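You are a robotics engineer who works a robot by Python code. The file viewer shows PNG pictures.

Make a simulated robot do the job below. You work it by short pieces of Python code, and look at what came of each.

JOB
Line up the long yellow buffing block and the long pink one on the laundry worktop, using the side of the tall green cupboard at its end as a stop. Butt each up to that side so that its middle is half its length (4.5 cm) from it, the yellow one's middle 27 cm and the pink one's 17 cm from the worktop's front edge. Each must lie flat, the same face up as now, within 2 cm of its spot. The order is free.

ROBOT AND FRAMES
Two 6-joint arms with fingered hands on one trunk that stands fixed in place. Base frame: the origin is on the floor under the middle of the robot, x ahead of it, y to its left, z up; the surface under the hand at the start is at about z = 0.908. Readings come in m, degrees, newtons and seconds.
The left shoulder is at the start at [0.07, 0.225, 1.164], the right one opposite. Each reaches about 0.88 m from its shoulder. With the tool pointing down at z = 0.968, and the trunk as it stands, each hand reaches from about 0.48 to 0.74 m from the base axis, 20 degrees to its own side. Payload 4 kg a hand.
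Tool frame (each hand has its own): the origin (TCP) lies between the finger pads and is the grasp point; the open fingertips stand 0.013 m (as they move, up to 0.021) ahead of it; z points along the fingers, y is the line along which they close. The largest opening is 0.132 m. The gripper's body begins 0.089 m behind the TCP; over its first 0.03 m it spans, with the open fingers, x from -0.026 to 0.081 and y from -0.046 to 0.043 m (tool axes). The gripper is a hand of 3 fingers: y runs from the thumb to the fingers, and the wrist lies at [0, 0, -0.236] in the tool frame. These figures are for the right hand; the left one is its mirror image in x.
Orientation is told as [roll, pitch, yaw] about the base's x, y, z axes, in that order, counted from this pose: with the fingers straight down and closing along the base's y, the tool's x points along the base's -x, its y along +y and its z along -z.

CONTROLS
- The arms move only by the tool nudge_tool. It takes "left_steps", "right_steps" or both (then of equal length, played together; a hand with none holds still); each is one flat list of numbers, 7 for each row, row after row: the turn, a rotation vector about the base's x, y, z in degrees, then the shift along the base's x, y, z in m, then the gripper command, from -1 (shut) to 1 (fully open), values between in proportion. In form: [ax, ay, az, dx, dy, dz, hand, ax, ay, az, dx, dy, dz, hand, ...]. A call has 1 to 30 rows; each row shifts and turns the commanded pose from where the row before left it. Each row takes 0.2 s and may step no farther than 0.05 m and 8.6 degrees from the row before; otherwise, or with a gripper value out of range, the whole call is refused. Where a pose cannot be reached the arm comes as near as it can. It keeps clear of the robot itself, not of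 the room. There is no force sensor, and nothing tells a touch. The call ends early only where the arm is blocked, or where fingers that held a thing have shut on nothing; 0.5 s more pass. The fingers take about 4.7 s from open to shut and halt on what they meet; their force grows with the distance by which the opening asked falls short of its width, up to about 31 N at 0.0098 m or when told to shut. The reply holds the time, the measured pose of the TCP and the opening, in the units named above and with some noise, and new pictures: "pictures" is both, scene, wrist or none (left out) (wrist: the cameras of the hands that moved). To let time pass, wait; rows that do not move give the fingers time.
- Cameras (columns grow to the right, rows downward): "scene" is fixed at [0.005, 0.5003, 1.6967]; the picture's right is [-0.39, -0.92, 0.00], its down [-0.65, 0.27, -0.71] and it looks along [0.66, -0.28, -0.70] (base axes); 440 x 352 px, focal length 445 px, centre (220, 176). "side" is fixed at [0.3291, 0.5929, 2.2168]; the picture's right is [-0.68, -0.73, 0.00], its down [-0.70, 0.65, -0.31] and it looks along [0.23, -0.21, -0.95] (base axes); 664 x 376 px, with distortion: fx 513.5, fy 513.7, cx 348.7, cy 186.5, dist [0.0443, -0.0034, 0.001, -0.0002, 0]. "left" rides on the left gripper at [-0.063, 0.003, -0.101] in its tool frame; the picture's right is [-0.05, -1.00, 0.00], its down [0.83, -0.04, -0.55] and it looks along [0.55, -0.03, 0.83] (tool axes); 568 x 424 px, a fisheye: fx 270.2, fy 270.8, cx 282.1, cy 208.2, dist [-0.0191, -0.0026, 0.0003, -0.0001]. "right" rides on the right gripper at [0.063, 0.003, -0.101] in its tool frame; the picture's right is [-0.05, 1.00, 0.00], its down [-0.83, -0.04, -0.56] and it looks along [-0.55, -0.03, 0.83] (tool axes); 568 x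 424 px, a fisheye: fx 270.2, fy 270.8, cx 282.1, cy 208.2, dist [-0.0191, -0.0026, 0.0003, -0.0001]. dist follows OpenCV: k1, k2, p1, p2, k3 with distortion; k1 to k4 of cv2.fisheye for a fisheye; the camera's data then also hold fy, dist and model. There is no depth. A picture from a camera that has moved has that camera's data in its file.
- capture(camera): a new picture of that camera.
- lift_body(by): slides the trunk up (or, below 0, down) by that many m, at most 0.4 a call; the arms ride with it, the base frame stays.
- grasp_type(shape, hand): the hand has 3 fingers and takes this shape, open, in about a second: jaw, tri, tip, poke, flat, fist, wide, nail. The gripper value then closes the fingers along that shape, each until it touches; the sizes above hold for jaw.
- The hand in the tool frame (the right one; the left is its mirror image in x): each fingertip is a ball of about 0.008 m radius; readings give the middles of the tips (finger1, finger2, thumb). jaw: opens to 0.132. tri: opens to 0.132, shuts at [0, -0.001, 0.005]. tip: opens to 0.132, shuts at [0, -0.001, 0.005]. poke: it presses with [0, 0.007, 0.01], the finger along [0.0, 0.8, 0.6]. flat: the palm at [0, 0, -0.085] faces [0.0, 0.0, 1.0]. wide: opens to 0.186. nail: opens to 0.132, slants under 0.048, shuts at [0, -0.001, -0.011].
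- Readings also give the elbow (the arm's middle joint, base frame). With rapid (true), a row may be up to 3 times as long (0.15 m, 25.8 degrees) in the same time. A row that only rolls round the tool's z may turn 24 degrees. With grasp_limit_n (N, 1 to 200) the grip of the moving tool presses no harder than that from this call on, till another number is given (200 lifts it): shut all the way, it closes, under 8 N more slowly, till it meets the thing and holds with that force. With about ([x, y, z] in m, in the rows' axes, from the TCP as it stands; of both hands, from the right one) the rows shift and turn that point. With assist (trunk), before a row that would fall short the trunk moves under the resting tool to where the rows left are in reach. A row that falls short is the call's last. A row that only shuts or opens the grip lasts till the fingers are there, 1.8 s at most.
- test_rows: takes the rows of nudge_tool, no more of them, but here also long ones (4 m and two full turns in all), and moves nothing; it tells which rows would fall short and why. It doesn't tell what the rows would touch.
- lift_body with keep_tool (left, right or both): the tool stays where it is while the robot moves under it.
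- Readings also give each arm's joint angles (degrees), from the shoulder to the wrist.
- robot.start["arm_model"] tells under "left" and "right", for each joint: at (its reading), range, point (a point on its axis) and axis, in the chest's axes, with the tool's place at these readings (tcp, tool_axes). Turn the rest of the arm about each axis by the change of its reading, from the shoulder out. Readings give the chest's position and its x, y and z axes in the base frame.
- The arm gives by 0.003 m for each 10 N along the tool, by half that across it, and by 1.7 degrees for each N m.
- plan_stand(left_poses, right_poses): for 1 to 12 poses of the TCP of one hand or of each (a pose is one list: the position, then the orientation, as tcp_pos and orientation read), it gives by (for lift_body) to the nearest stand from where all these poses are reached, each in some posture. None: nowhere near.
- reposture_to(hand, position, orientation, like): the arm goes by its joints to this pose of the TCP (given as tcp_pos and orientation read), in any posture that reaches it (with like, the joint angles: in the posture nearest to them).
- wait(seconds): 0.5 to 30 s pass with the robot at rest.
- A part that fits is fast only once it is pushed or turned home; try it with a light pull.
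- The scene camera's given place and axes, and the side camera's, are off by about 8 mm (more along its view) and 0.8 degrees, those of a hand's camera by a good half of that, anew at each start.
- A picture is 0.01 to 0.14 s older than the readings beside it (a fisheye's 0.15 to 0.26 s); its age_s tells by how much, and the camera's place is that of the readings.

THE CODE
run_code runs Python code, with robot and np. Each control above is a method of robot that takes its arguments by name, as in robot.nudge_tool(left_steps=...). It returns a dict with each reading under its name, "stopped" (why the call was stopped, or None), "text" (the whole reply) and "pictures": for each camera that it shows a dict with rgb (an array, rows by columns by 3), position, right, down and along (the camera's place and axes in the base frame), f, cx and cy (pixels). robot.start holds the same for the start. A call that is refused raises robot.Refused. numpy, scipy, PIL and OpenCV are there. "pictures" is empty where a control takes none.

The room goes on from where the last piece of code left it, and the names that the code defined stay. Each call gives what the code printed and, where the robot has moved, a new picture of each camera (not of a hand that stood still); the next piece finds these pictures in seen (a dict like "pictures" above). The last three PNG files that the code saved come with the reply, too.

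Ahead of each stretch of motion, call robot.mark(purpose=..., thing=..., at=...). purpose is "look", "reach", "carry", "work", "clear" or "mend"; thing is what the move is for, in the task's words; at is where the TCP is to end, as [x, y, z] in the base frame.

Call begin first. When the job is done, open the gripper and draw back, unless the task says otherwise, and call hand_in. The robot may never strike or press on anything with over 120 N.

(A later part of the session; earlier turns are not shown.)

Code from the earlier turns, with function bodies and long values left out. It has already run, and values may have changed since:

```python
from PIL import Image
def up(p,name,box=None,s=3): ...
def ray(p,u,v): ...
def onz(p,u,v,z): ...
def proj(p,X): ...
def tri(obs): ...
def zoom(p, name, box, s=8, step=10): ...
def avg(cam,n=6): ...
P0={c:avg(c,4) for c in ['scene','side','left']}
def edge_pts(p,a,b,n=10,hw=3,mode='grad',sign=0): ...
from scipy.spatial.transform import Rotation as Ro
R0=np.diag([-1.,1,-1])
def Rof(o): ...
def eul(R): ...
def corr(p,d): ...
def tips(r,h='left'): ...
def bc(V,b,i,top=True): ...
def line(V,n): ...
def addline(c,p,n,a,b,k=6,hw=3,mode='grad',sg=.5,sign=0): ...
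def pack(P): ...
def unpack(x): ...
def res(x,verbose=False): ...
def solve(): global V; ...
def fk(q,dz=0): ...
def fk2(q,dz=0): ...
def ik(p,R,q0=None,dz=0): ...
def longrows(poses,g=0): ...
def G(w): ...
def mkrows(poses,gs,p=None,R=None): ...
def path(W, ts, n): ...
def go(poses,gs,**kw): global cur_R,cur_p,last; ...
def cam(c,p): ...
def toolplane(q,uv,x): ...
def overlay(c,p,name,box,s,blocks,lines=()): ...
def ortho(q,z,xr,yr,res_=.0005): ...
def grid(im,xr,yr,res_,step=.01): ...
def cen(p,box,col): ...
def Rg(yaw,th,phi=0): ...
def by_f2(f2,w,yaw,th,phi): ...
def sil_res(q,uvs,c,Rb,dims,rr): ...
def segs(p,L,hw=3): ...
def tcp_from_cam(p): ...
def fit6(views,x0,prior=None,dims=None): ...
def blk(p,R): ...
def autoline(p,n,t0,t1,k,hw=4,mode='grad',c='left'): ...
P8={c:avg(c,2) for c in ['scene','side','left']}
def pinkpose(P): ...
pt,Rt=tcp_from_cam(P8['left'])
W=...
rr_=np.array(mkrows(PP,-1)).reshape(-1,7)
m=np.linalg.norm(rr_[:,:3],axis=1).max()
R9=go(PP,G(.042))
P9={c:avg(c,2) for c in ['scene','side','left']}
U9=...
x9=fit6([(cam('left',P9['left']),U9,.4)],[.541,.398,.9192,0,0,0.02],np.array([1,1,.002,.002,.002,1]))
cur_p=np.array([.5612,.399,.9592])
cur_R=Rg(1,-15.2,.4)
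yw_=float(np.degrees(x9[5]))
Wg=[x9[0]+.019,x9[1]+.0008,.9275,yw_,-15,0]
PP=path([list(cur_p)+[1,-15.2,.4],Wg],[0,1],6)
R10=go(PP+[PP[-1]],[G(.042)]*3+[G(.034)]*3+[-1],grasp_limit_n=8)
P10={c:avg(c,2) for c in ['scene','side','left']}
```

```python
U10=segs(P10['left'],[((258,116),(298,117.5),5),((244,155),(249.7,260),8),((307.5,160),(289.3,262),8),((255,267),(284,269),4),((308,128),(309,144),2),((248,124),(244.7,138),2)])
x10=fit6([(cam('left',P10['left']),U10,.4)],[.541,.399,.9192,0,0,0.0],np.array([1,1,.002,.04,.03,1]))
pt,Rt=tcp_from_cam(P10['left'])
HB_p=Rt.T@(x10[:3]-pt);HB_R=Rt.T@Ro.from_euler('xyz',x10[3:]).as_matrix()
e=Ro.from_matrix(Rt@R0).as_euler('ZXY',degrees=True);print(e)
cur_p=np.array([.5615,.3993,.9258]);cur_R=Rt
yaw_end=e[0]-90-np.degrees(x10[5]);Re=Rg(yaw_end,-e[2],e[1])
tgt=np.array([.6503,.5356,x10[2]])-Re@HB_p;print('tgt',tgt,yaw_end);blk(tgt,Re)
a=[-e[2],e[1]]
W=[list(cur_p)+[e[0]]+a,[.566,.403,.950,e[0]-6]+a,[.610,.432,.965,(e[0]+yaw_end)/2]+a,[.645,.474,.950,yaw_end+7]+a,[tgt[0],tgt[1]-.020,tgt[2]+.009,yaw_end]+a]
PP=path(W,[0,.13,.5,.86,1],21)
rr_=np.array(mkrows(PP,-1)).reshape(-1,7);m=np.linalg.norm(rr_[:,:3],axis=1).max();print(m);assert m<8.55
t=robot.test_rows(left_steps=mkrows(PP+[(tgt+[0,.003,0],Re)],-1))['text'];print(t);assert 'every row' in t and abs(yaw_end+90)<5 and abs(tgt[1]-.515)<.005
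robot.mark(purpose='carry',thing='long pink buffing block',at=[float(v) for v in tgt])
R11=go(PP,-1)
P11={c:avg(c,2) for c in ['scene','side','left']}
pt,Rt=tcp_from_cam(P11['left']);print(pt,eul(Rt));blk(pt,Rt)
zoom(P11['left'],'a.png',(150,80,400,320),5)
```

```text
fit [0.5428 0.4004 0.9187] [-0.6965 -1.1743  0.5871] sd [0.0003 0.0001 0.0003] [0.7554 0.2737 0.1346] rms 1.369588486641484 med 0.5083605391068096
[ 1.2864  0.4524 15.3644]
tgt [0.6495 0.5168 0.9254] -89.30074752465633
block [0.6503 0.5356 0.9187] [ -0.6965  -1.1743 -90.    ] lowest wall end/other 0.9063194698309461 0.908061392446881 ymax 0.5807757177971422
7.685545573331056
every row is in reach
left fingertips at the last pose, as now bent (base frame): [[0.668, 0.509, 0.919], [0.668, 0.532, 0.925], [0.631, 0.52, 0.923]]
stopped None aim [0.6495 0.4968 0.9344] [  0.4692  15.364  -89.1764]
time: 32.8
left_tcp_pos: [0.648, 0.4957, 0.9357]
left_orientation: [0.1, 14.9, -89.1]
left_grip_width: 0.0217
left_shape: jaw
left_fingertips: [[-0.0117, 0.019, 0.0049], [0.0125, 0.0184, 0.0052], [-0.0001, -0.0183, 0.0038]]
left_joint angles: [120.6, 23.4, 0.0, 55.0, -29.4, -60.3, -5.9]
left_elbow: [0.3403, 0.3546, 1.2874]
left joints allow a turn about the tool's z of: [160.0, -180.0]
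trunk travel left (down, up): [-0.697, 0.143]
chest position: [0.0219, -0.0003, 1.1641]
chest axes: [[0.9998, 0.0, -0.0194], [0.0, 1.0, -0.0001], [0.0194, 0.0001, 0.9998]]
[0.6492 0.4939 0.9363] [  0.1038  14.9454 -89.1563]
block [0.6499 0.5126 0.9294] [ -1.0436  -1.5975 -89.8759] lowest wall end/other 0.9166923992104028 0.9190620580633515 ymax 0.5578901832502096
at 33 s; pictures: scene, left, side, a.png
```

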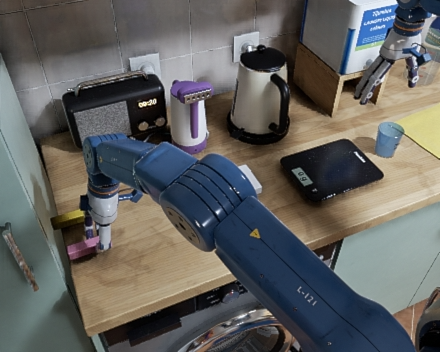

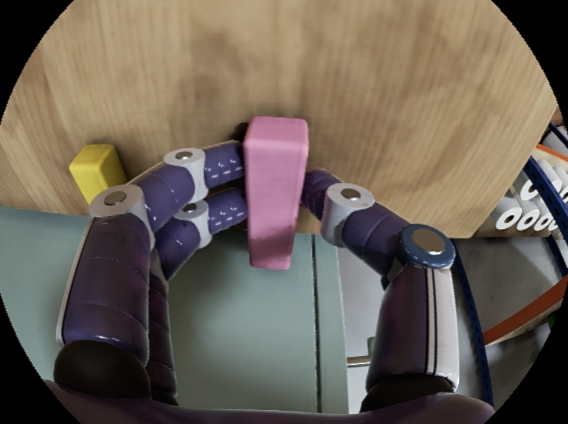

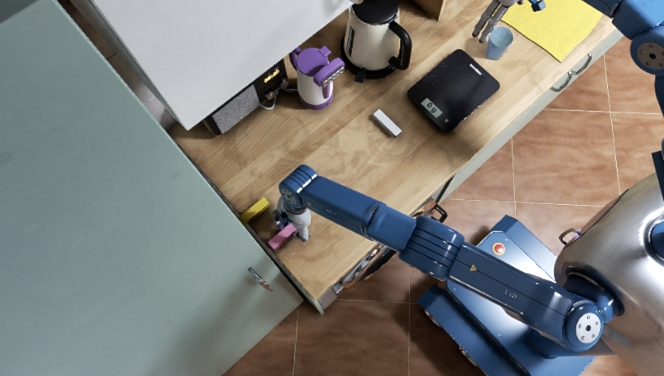

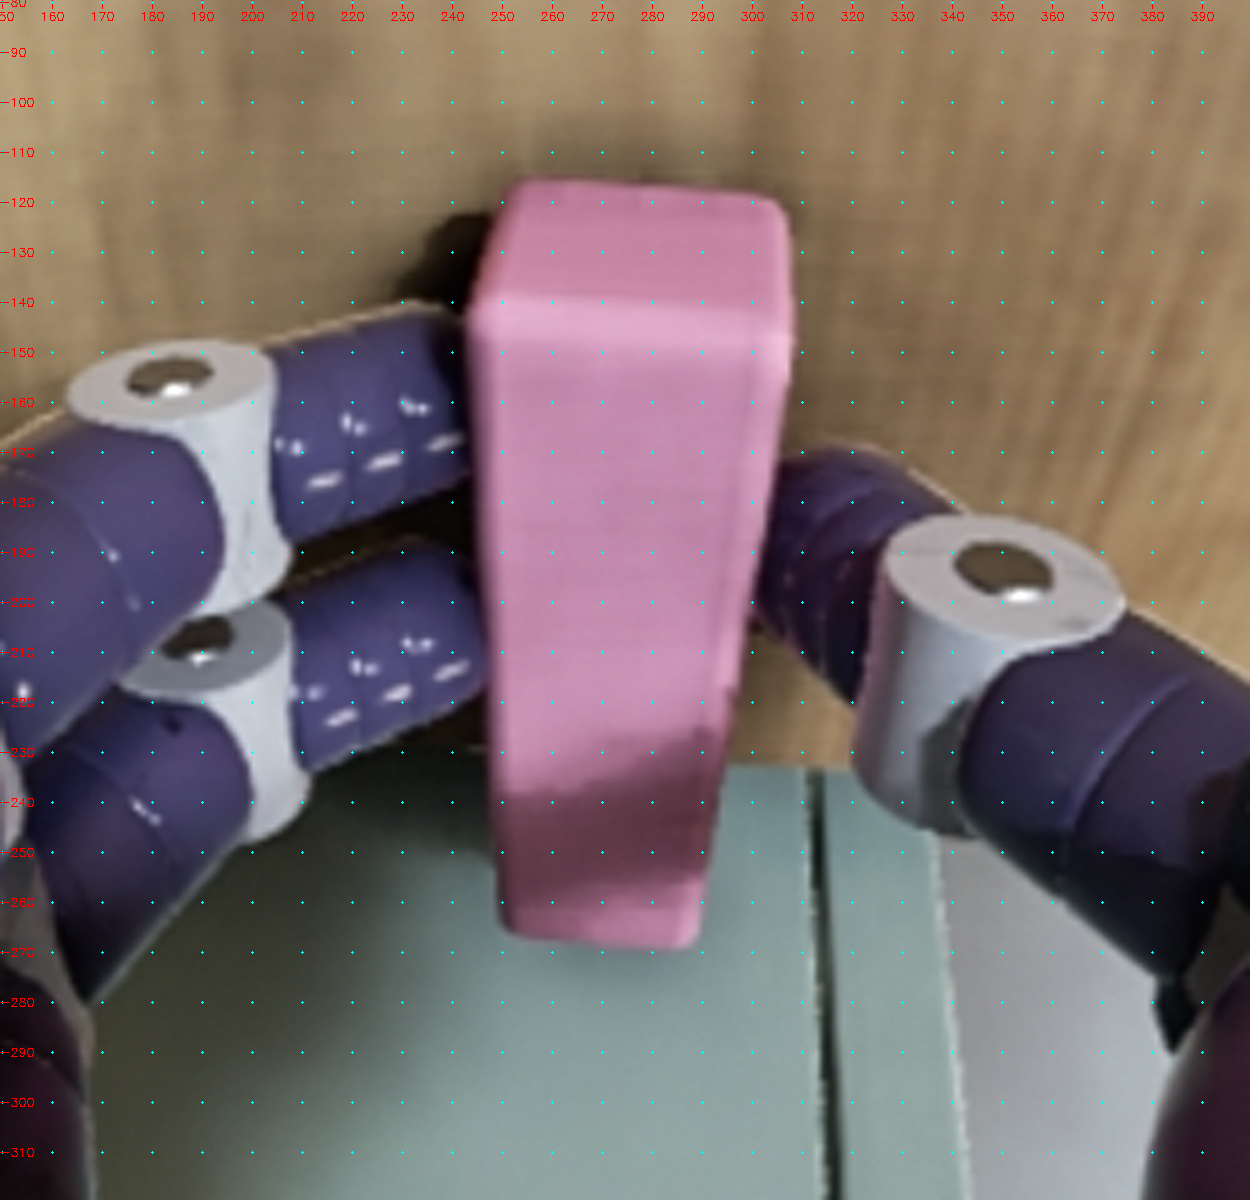

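```python
q=cam('left',P11['left']);print('worktop corner',onz(q,471,237.3,V['zt'][0]))
p0=cur_p.copy()
dy=[.002,.006,.011,.016,.020,.0225,.0235];dz=[.0025,.006,.0085,.0094,.0096,.0096,.0096]
PP=[(p0+[.0005*a_/.0235,a_,-b_],Rg(yaw_end,a[0]-.5*b_/.0096,a[1])) for a_,b_ in zip(dy,dz)]
R12=go(PP,-1)
P12={c:avg(c,2) for c in ['scene','side','left']}
pt,Rt=tcp_from_cam(P12['left']);print(pt,eul(Rt));blk(pt,Rt)
SG=[((258,115),(298,117.5),5),((243,155),(249.3,260),8),((307,160),(289.3,262),8),((255,266.5),(284,268.5),4),((307.5,128),(308.3,144),2),((248,124),(244.2,136),2)]
U11=segs(P11['left'],SG);U12=segs(P12['left'],SG);print((U12-U11)[:5].mean(0),(U12-U11)[21:25].mean(0))
x12=fit6([(cam('left',P12['left']),U12,.4)],[.650,.535,.9192,0,0,-1.57],np.array([1,1,.002,.04,.03,1]))
zoom(P12['left'],'a.png',(150,80,400,320),5)
zoom(P12['side'],'b.png',(220,180,330,270),10)
```

```text
worktop corner [0.4792 0.562  0.9075]
stopped None aim [0.65   0.5203 0.9248] [  0.4703  15.8639 -89.1722]
time: 34.5
left_tcp_pos: [0.6511, 0.5178, 0.9276]
left_orientation: [0.0, 15.3, -89.3]
left_grip_width: 0.0219
left_shape: jaw
left_fingertips: [[-0.0112, 0.0189, 0.0051], [0.0125, 0.0184, 0.0052], [-0.0001, -0.0183, 0.0038]]
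left_joint angles: [117.8, 25.0, 0.0, 50.9, -29.0, -60.8, -8.8]
left_elbow: [0.3429, 0.3611, 1.2736]
left joints allow a turn about the tool's z of: [160.0, -180.0]
trunk travel left (down, up): [-0.697, 0.143]
chest position: [0.0213, -0.0013, 1.164]
chest axes: [[0.9998, 0.0, -0.0193], [0.0, 1.0, 0.001], [0.0193, -0.001, 0.9998]]
[0.6506 0.5154 0.9267] [ -0.0704  15.4189 -89.4936]
block [0.6514 0.5342 0.92  ] [ -1.2175  -1.1261 -90.1635] lowest wall end/other 0.9075821347688603 0.9092526811122786 ymax 0.5793741719126785
[ 0.0212 -0.3393] [ 0.0654 -0.9477]
fit [0.6511 0.5346 0.9192] [ -0.9935  -1.0431 -90.0572] sd [0.0001 0.0003 0.0003] [0.6725 0.2981 0.1477] rms 1.1184718415846016 med 0.5265126545514257
at 34 s; pictures: scene, left, side, a.png, b.png
```

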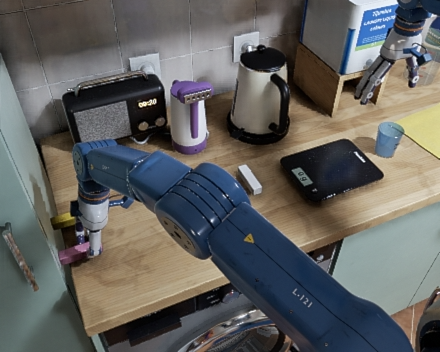

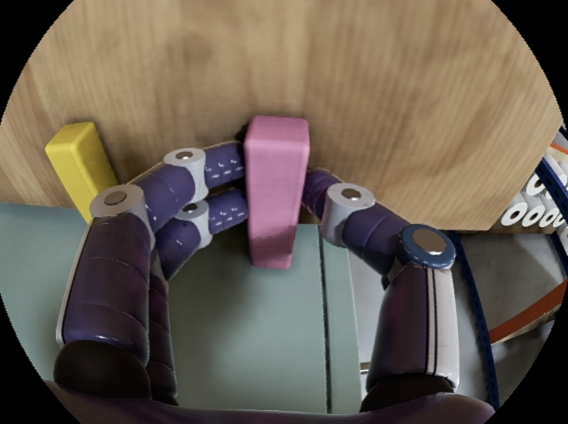

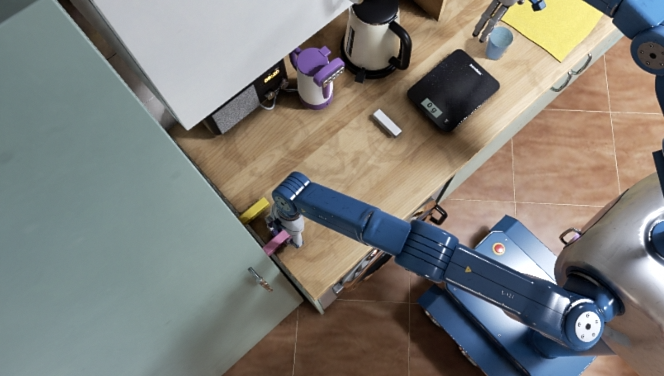

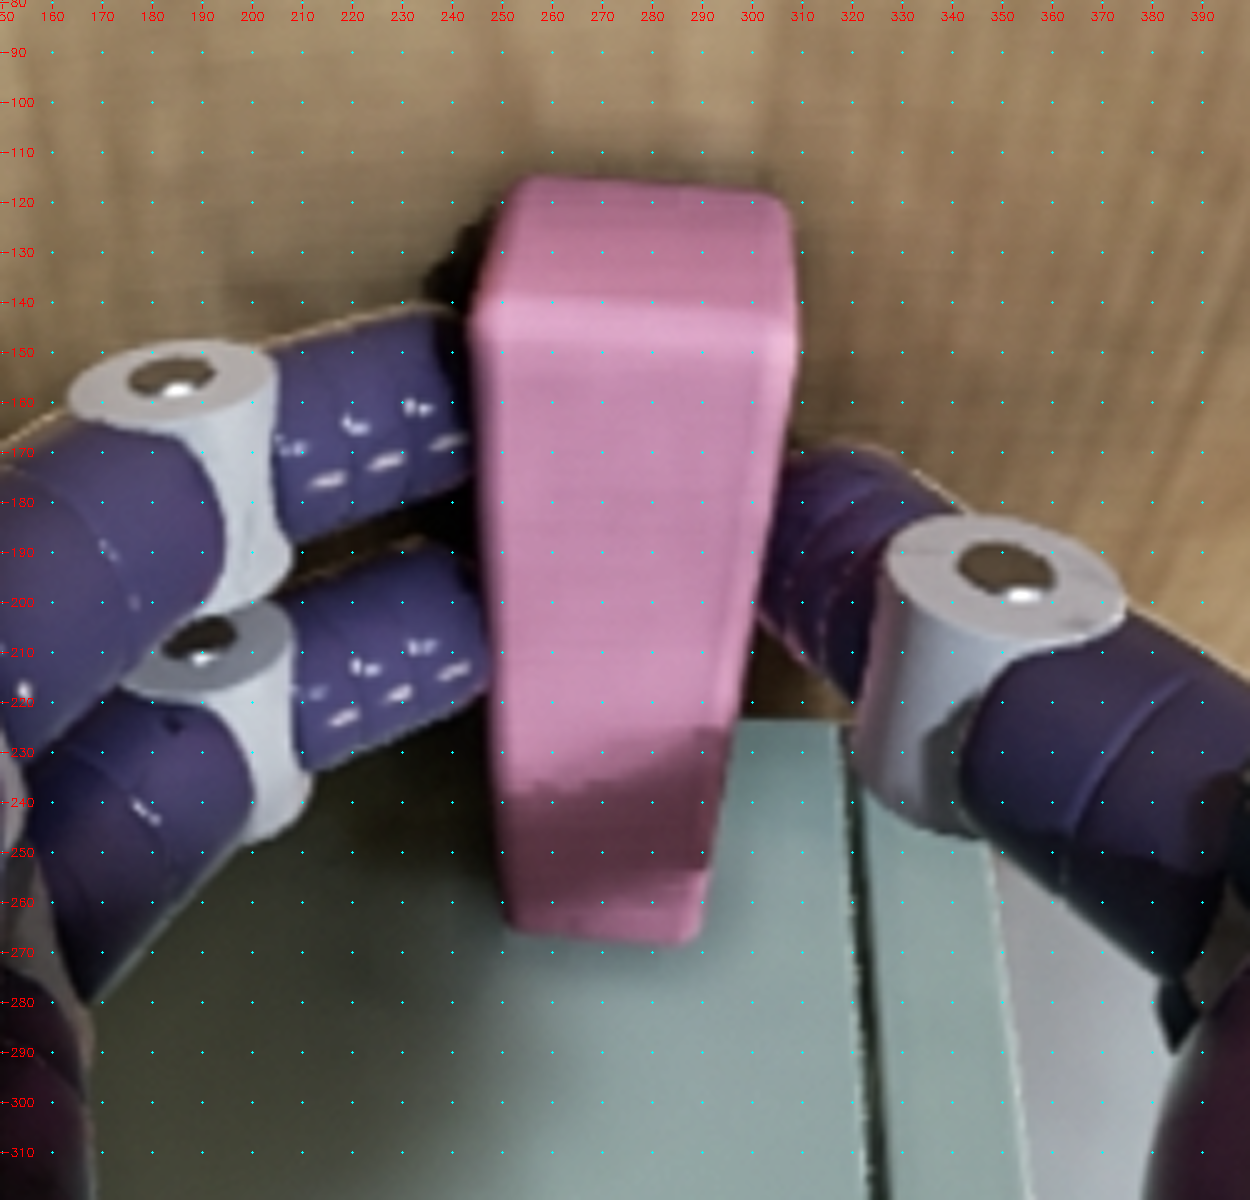

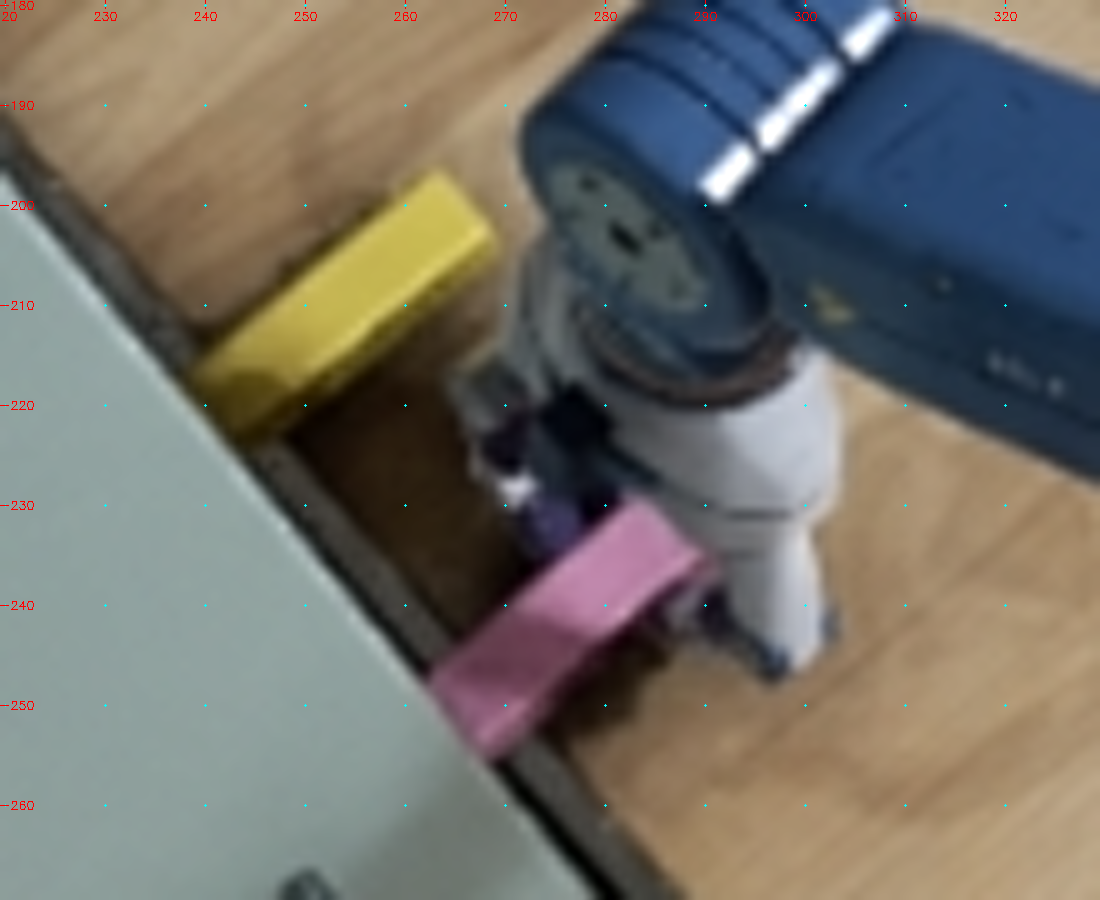

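```python
p0=cur_p.copy();Rk=cur_R;ang=[yaw_end,a[0]-.5,a[1]]
PO=[(p0+d,Rk) for d in ([0,-.001,0],[0,-.002,.0003],[0,-.0025,.001],[0,-.003,.002],[0,-.0035,.004])]
PP=path([list(PO[-1][0])+ang,[.650,.503,.972]+ang,[.625,.40,1.05]+ang],[0,.3,1],11)
robot.mark(purpose='clear',thing='long pink buffing block',at=[.625,.40,1.05])
R13=go(PO+PP,G(.046))
P13={c:avg(c,3) for c in ['scene','side','left']}
zoom(P13['left'],'a.png',(130,90,450,260),4)
zoom(P13['side'],'b.png',(220,180,330,310),8)
zoom(P13['scene'],'c.png',(30,190,150,340),7)
```

```text
stopped None aim [0.625 0.4   1.05 ] [  0.4703  15.8639 -89.1722]
time: 38.1
left_tcp_pos: [0.6251, 0.3992, 1.0521]
left_orientation: [0.1, 15.4, -89.4]
left_grip_width: 0.046
left_shape: jaw
left_fingertips: [[-0.012, 0.0313, 0.006], [0.012, 0.0311, 0.0049], [-0.0005, -0.0327, 0.0046]]
left_joint angles: [139.3, 14.2, 0.0, 70.4, -28.2, -67.0, 2.1]
left_elbow: [0.299, 0.3052, 1.3819]
left joints allow a turn about the tool's z of: [170.0, -170.0]
trunk travel left (down, up): [-0.697, 0.143]
chest position: [0.0226, 0.0014, 1.1626]
chest axes: [[0.9998, 0.0, -0.0192], [0.0, 1.0, 0.0], [0.0192, 0.0, 0.9998]]
at 38 s; pictures: scene, left, side, a.png, b.png, c.png
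```

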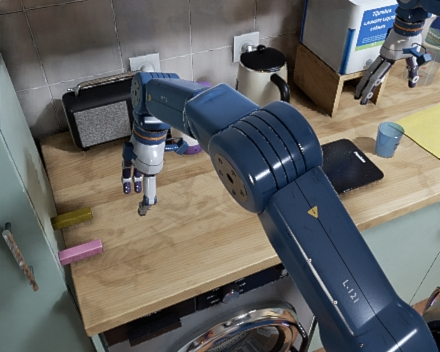

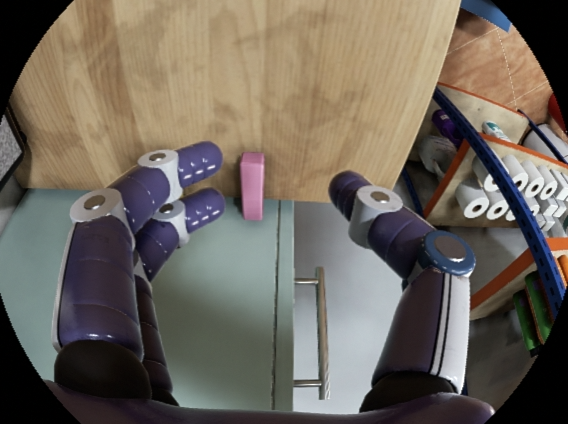

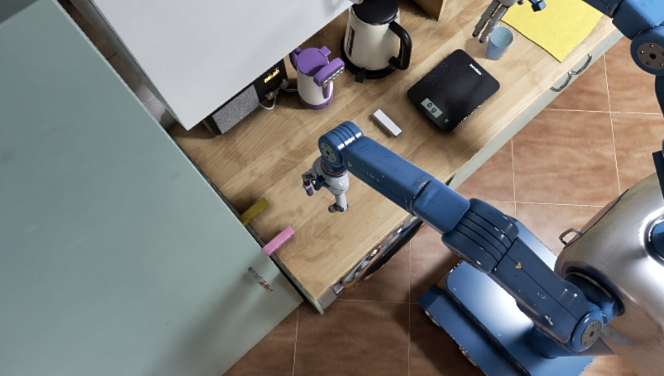

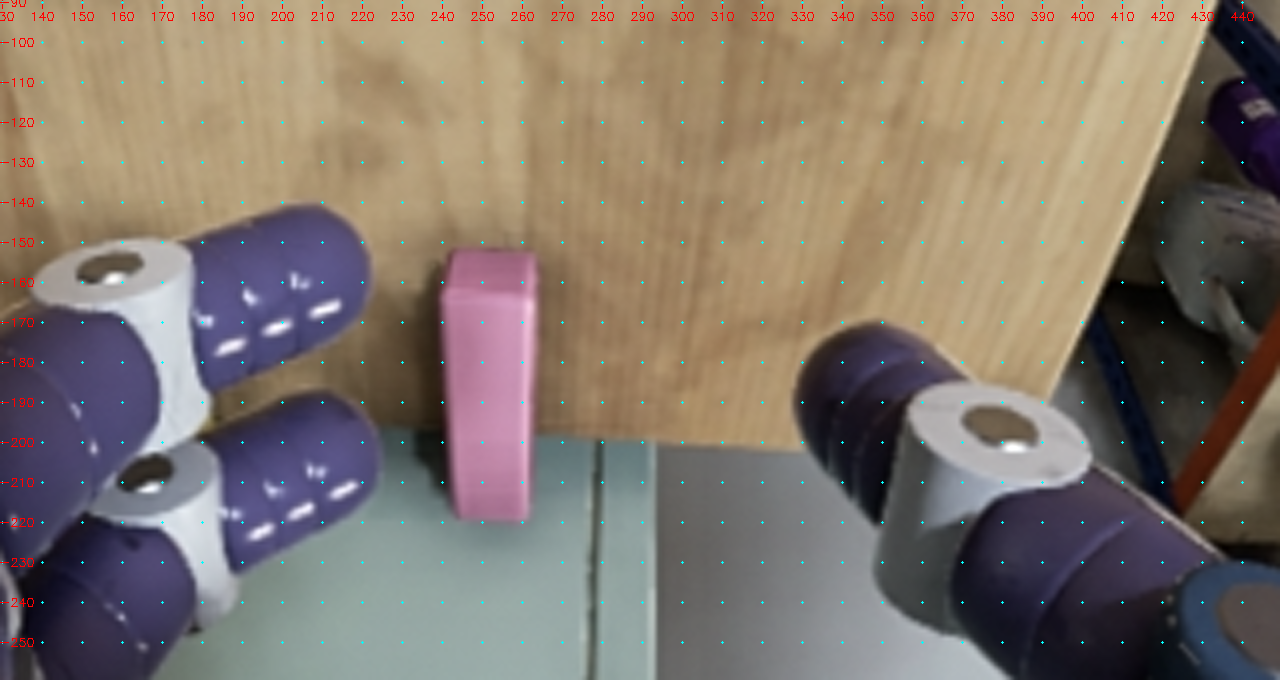

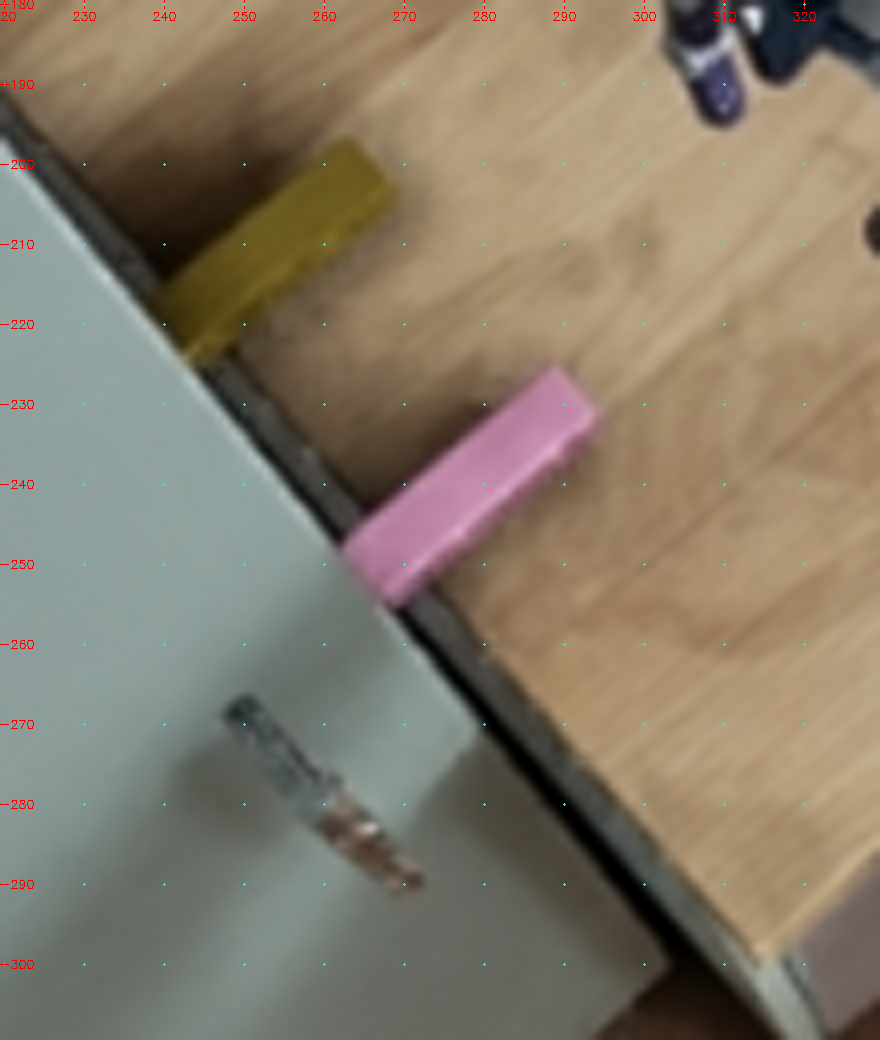

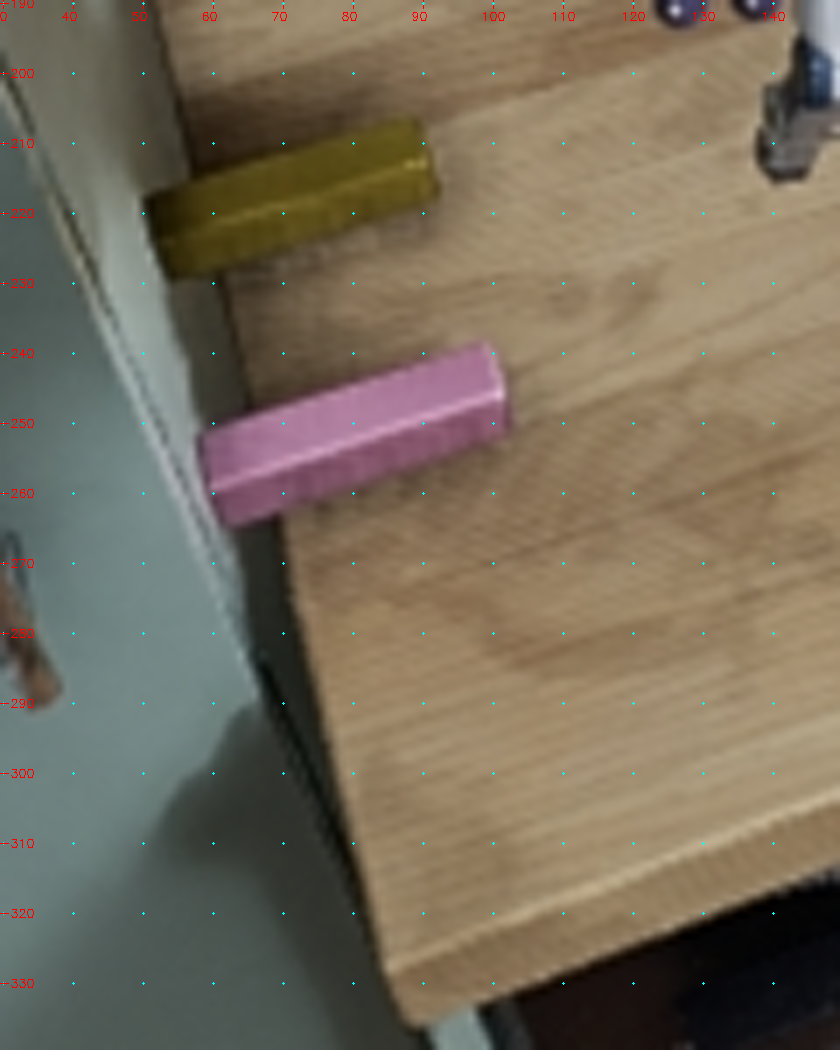

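```python
zt=V['zt'][0]+V['wh'][1]
F={'yellow':{'scene':[(89,206),(91,212.5)],'side':[(263.3,196.3),(268.8,202.6)]},'pink':{'scene':[(99.3,238.3),(101.8,246)],'side':[(289,224.8),(294.4,231.2)]}}
for b in F:
    for c in F[b]:
        m=np.mean([onz(cam(c,P13[c]),*uv,zt) for uv in F[b][c]],0)
        print(b,c,'from front edge %.3f'%(m[0]-V['xf'][0]),'middle from side %.3f'%(V['yw'][0]-m[1]-V['L'][0]/2))
xr,yr=(.46,.80),(.44,.62)
Image.fromarray(np.hstack([grid(ortho(cam(c,P13[c]),zt,xr,yr,.0004),xr,yr,.0004) for c in ('scene','side','left')])).save('a.png')
Image.fromarray(np.vstack([P0['side']['rgb'],P13['side']['rgb']])).resize((996,1128)).save('b.png')
```

```text
yellow scene from front edge 0.272 middle from side 0.045
yellow side from front edge 0.272 middle from side 0.046
pink scene from front edge 0.169 middle from side 0.045
pink side from front edge 0.170 middle from side 0.046
at 38 s; pictures: a.png, b.png
```

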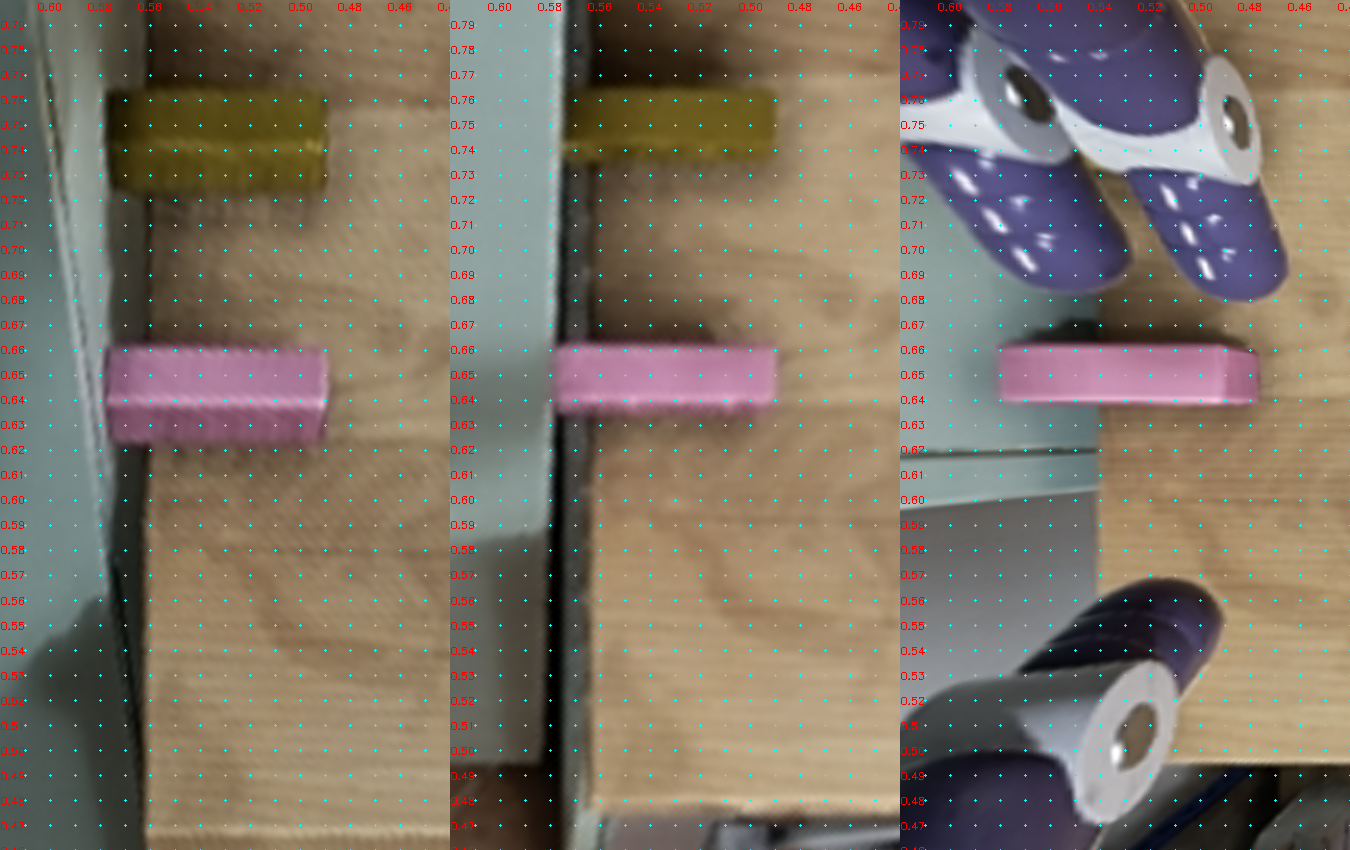

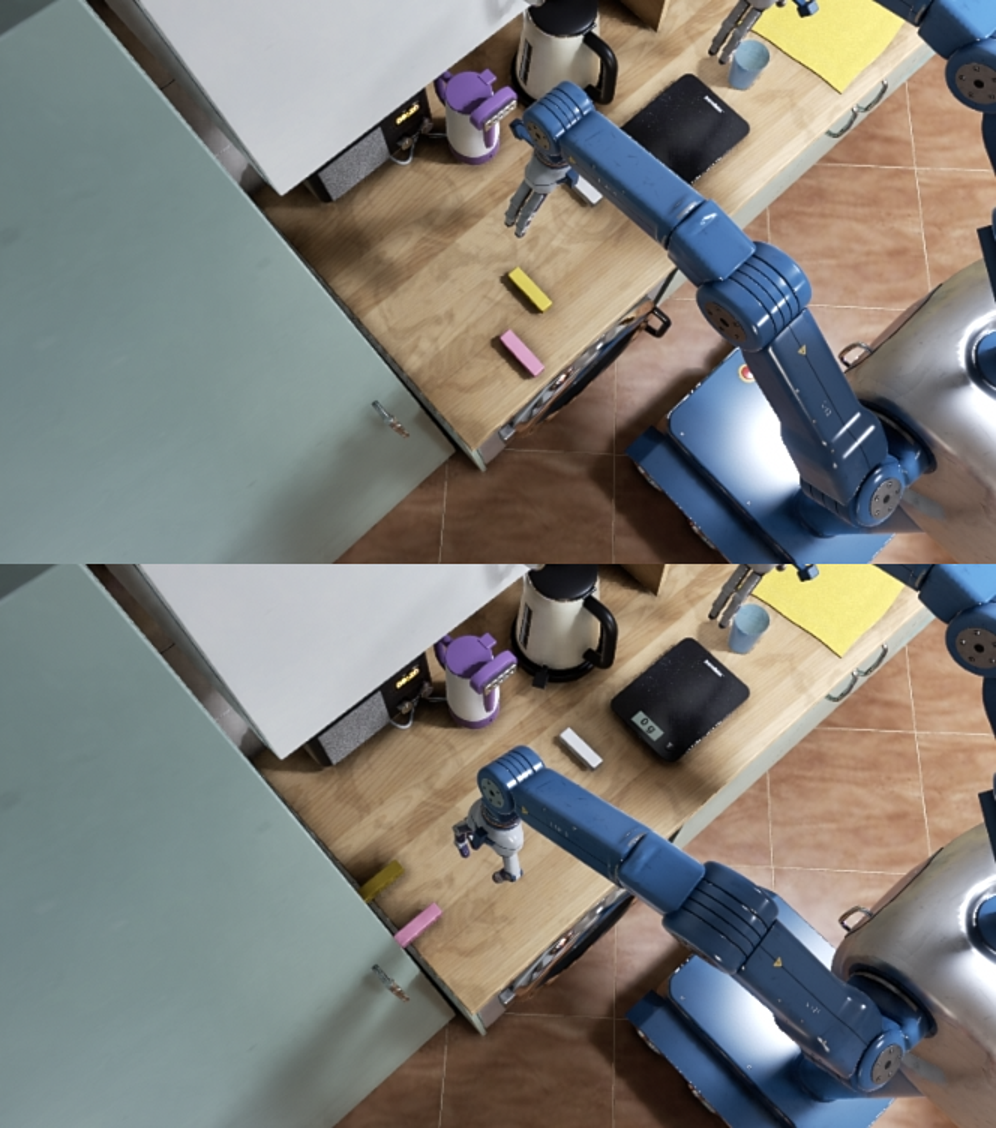

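Request:
hand_in()

```text
Handed in.
```

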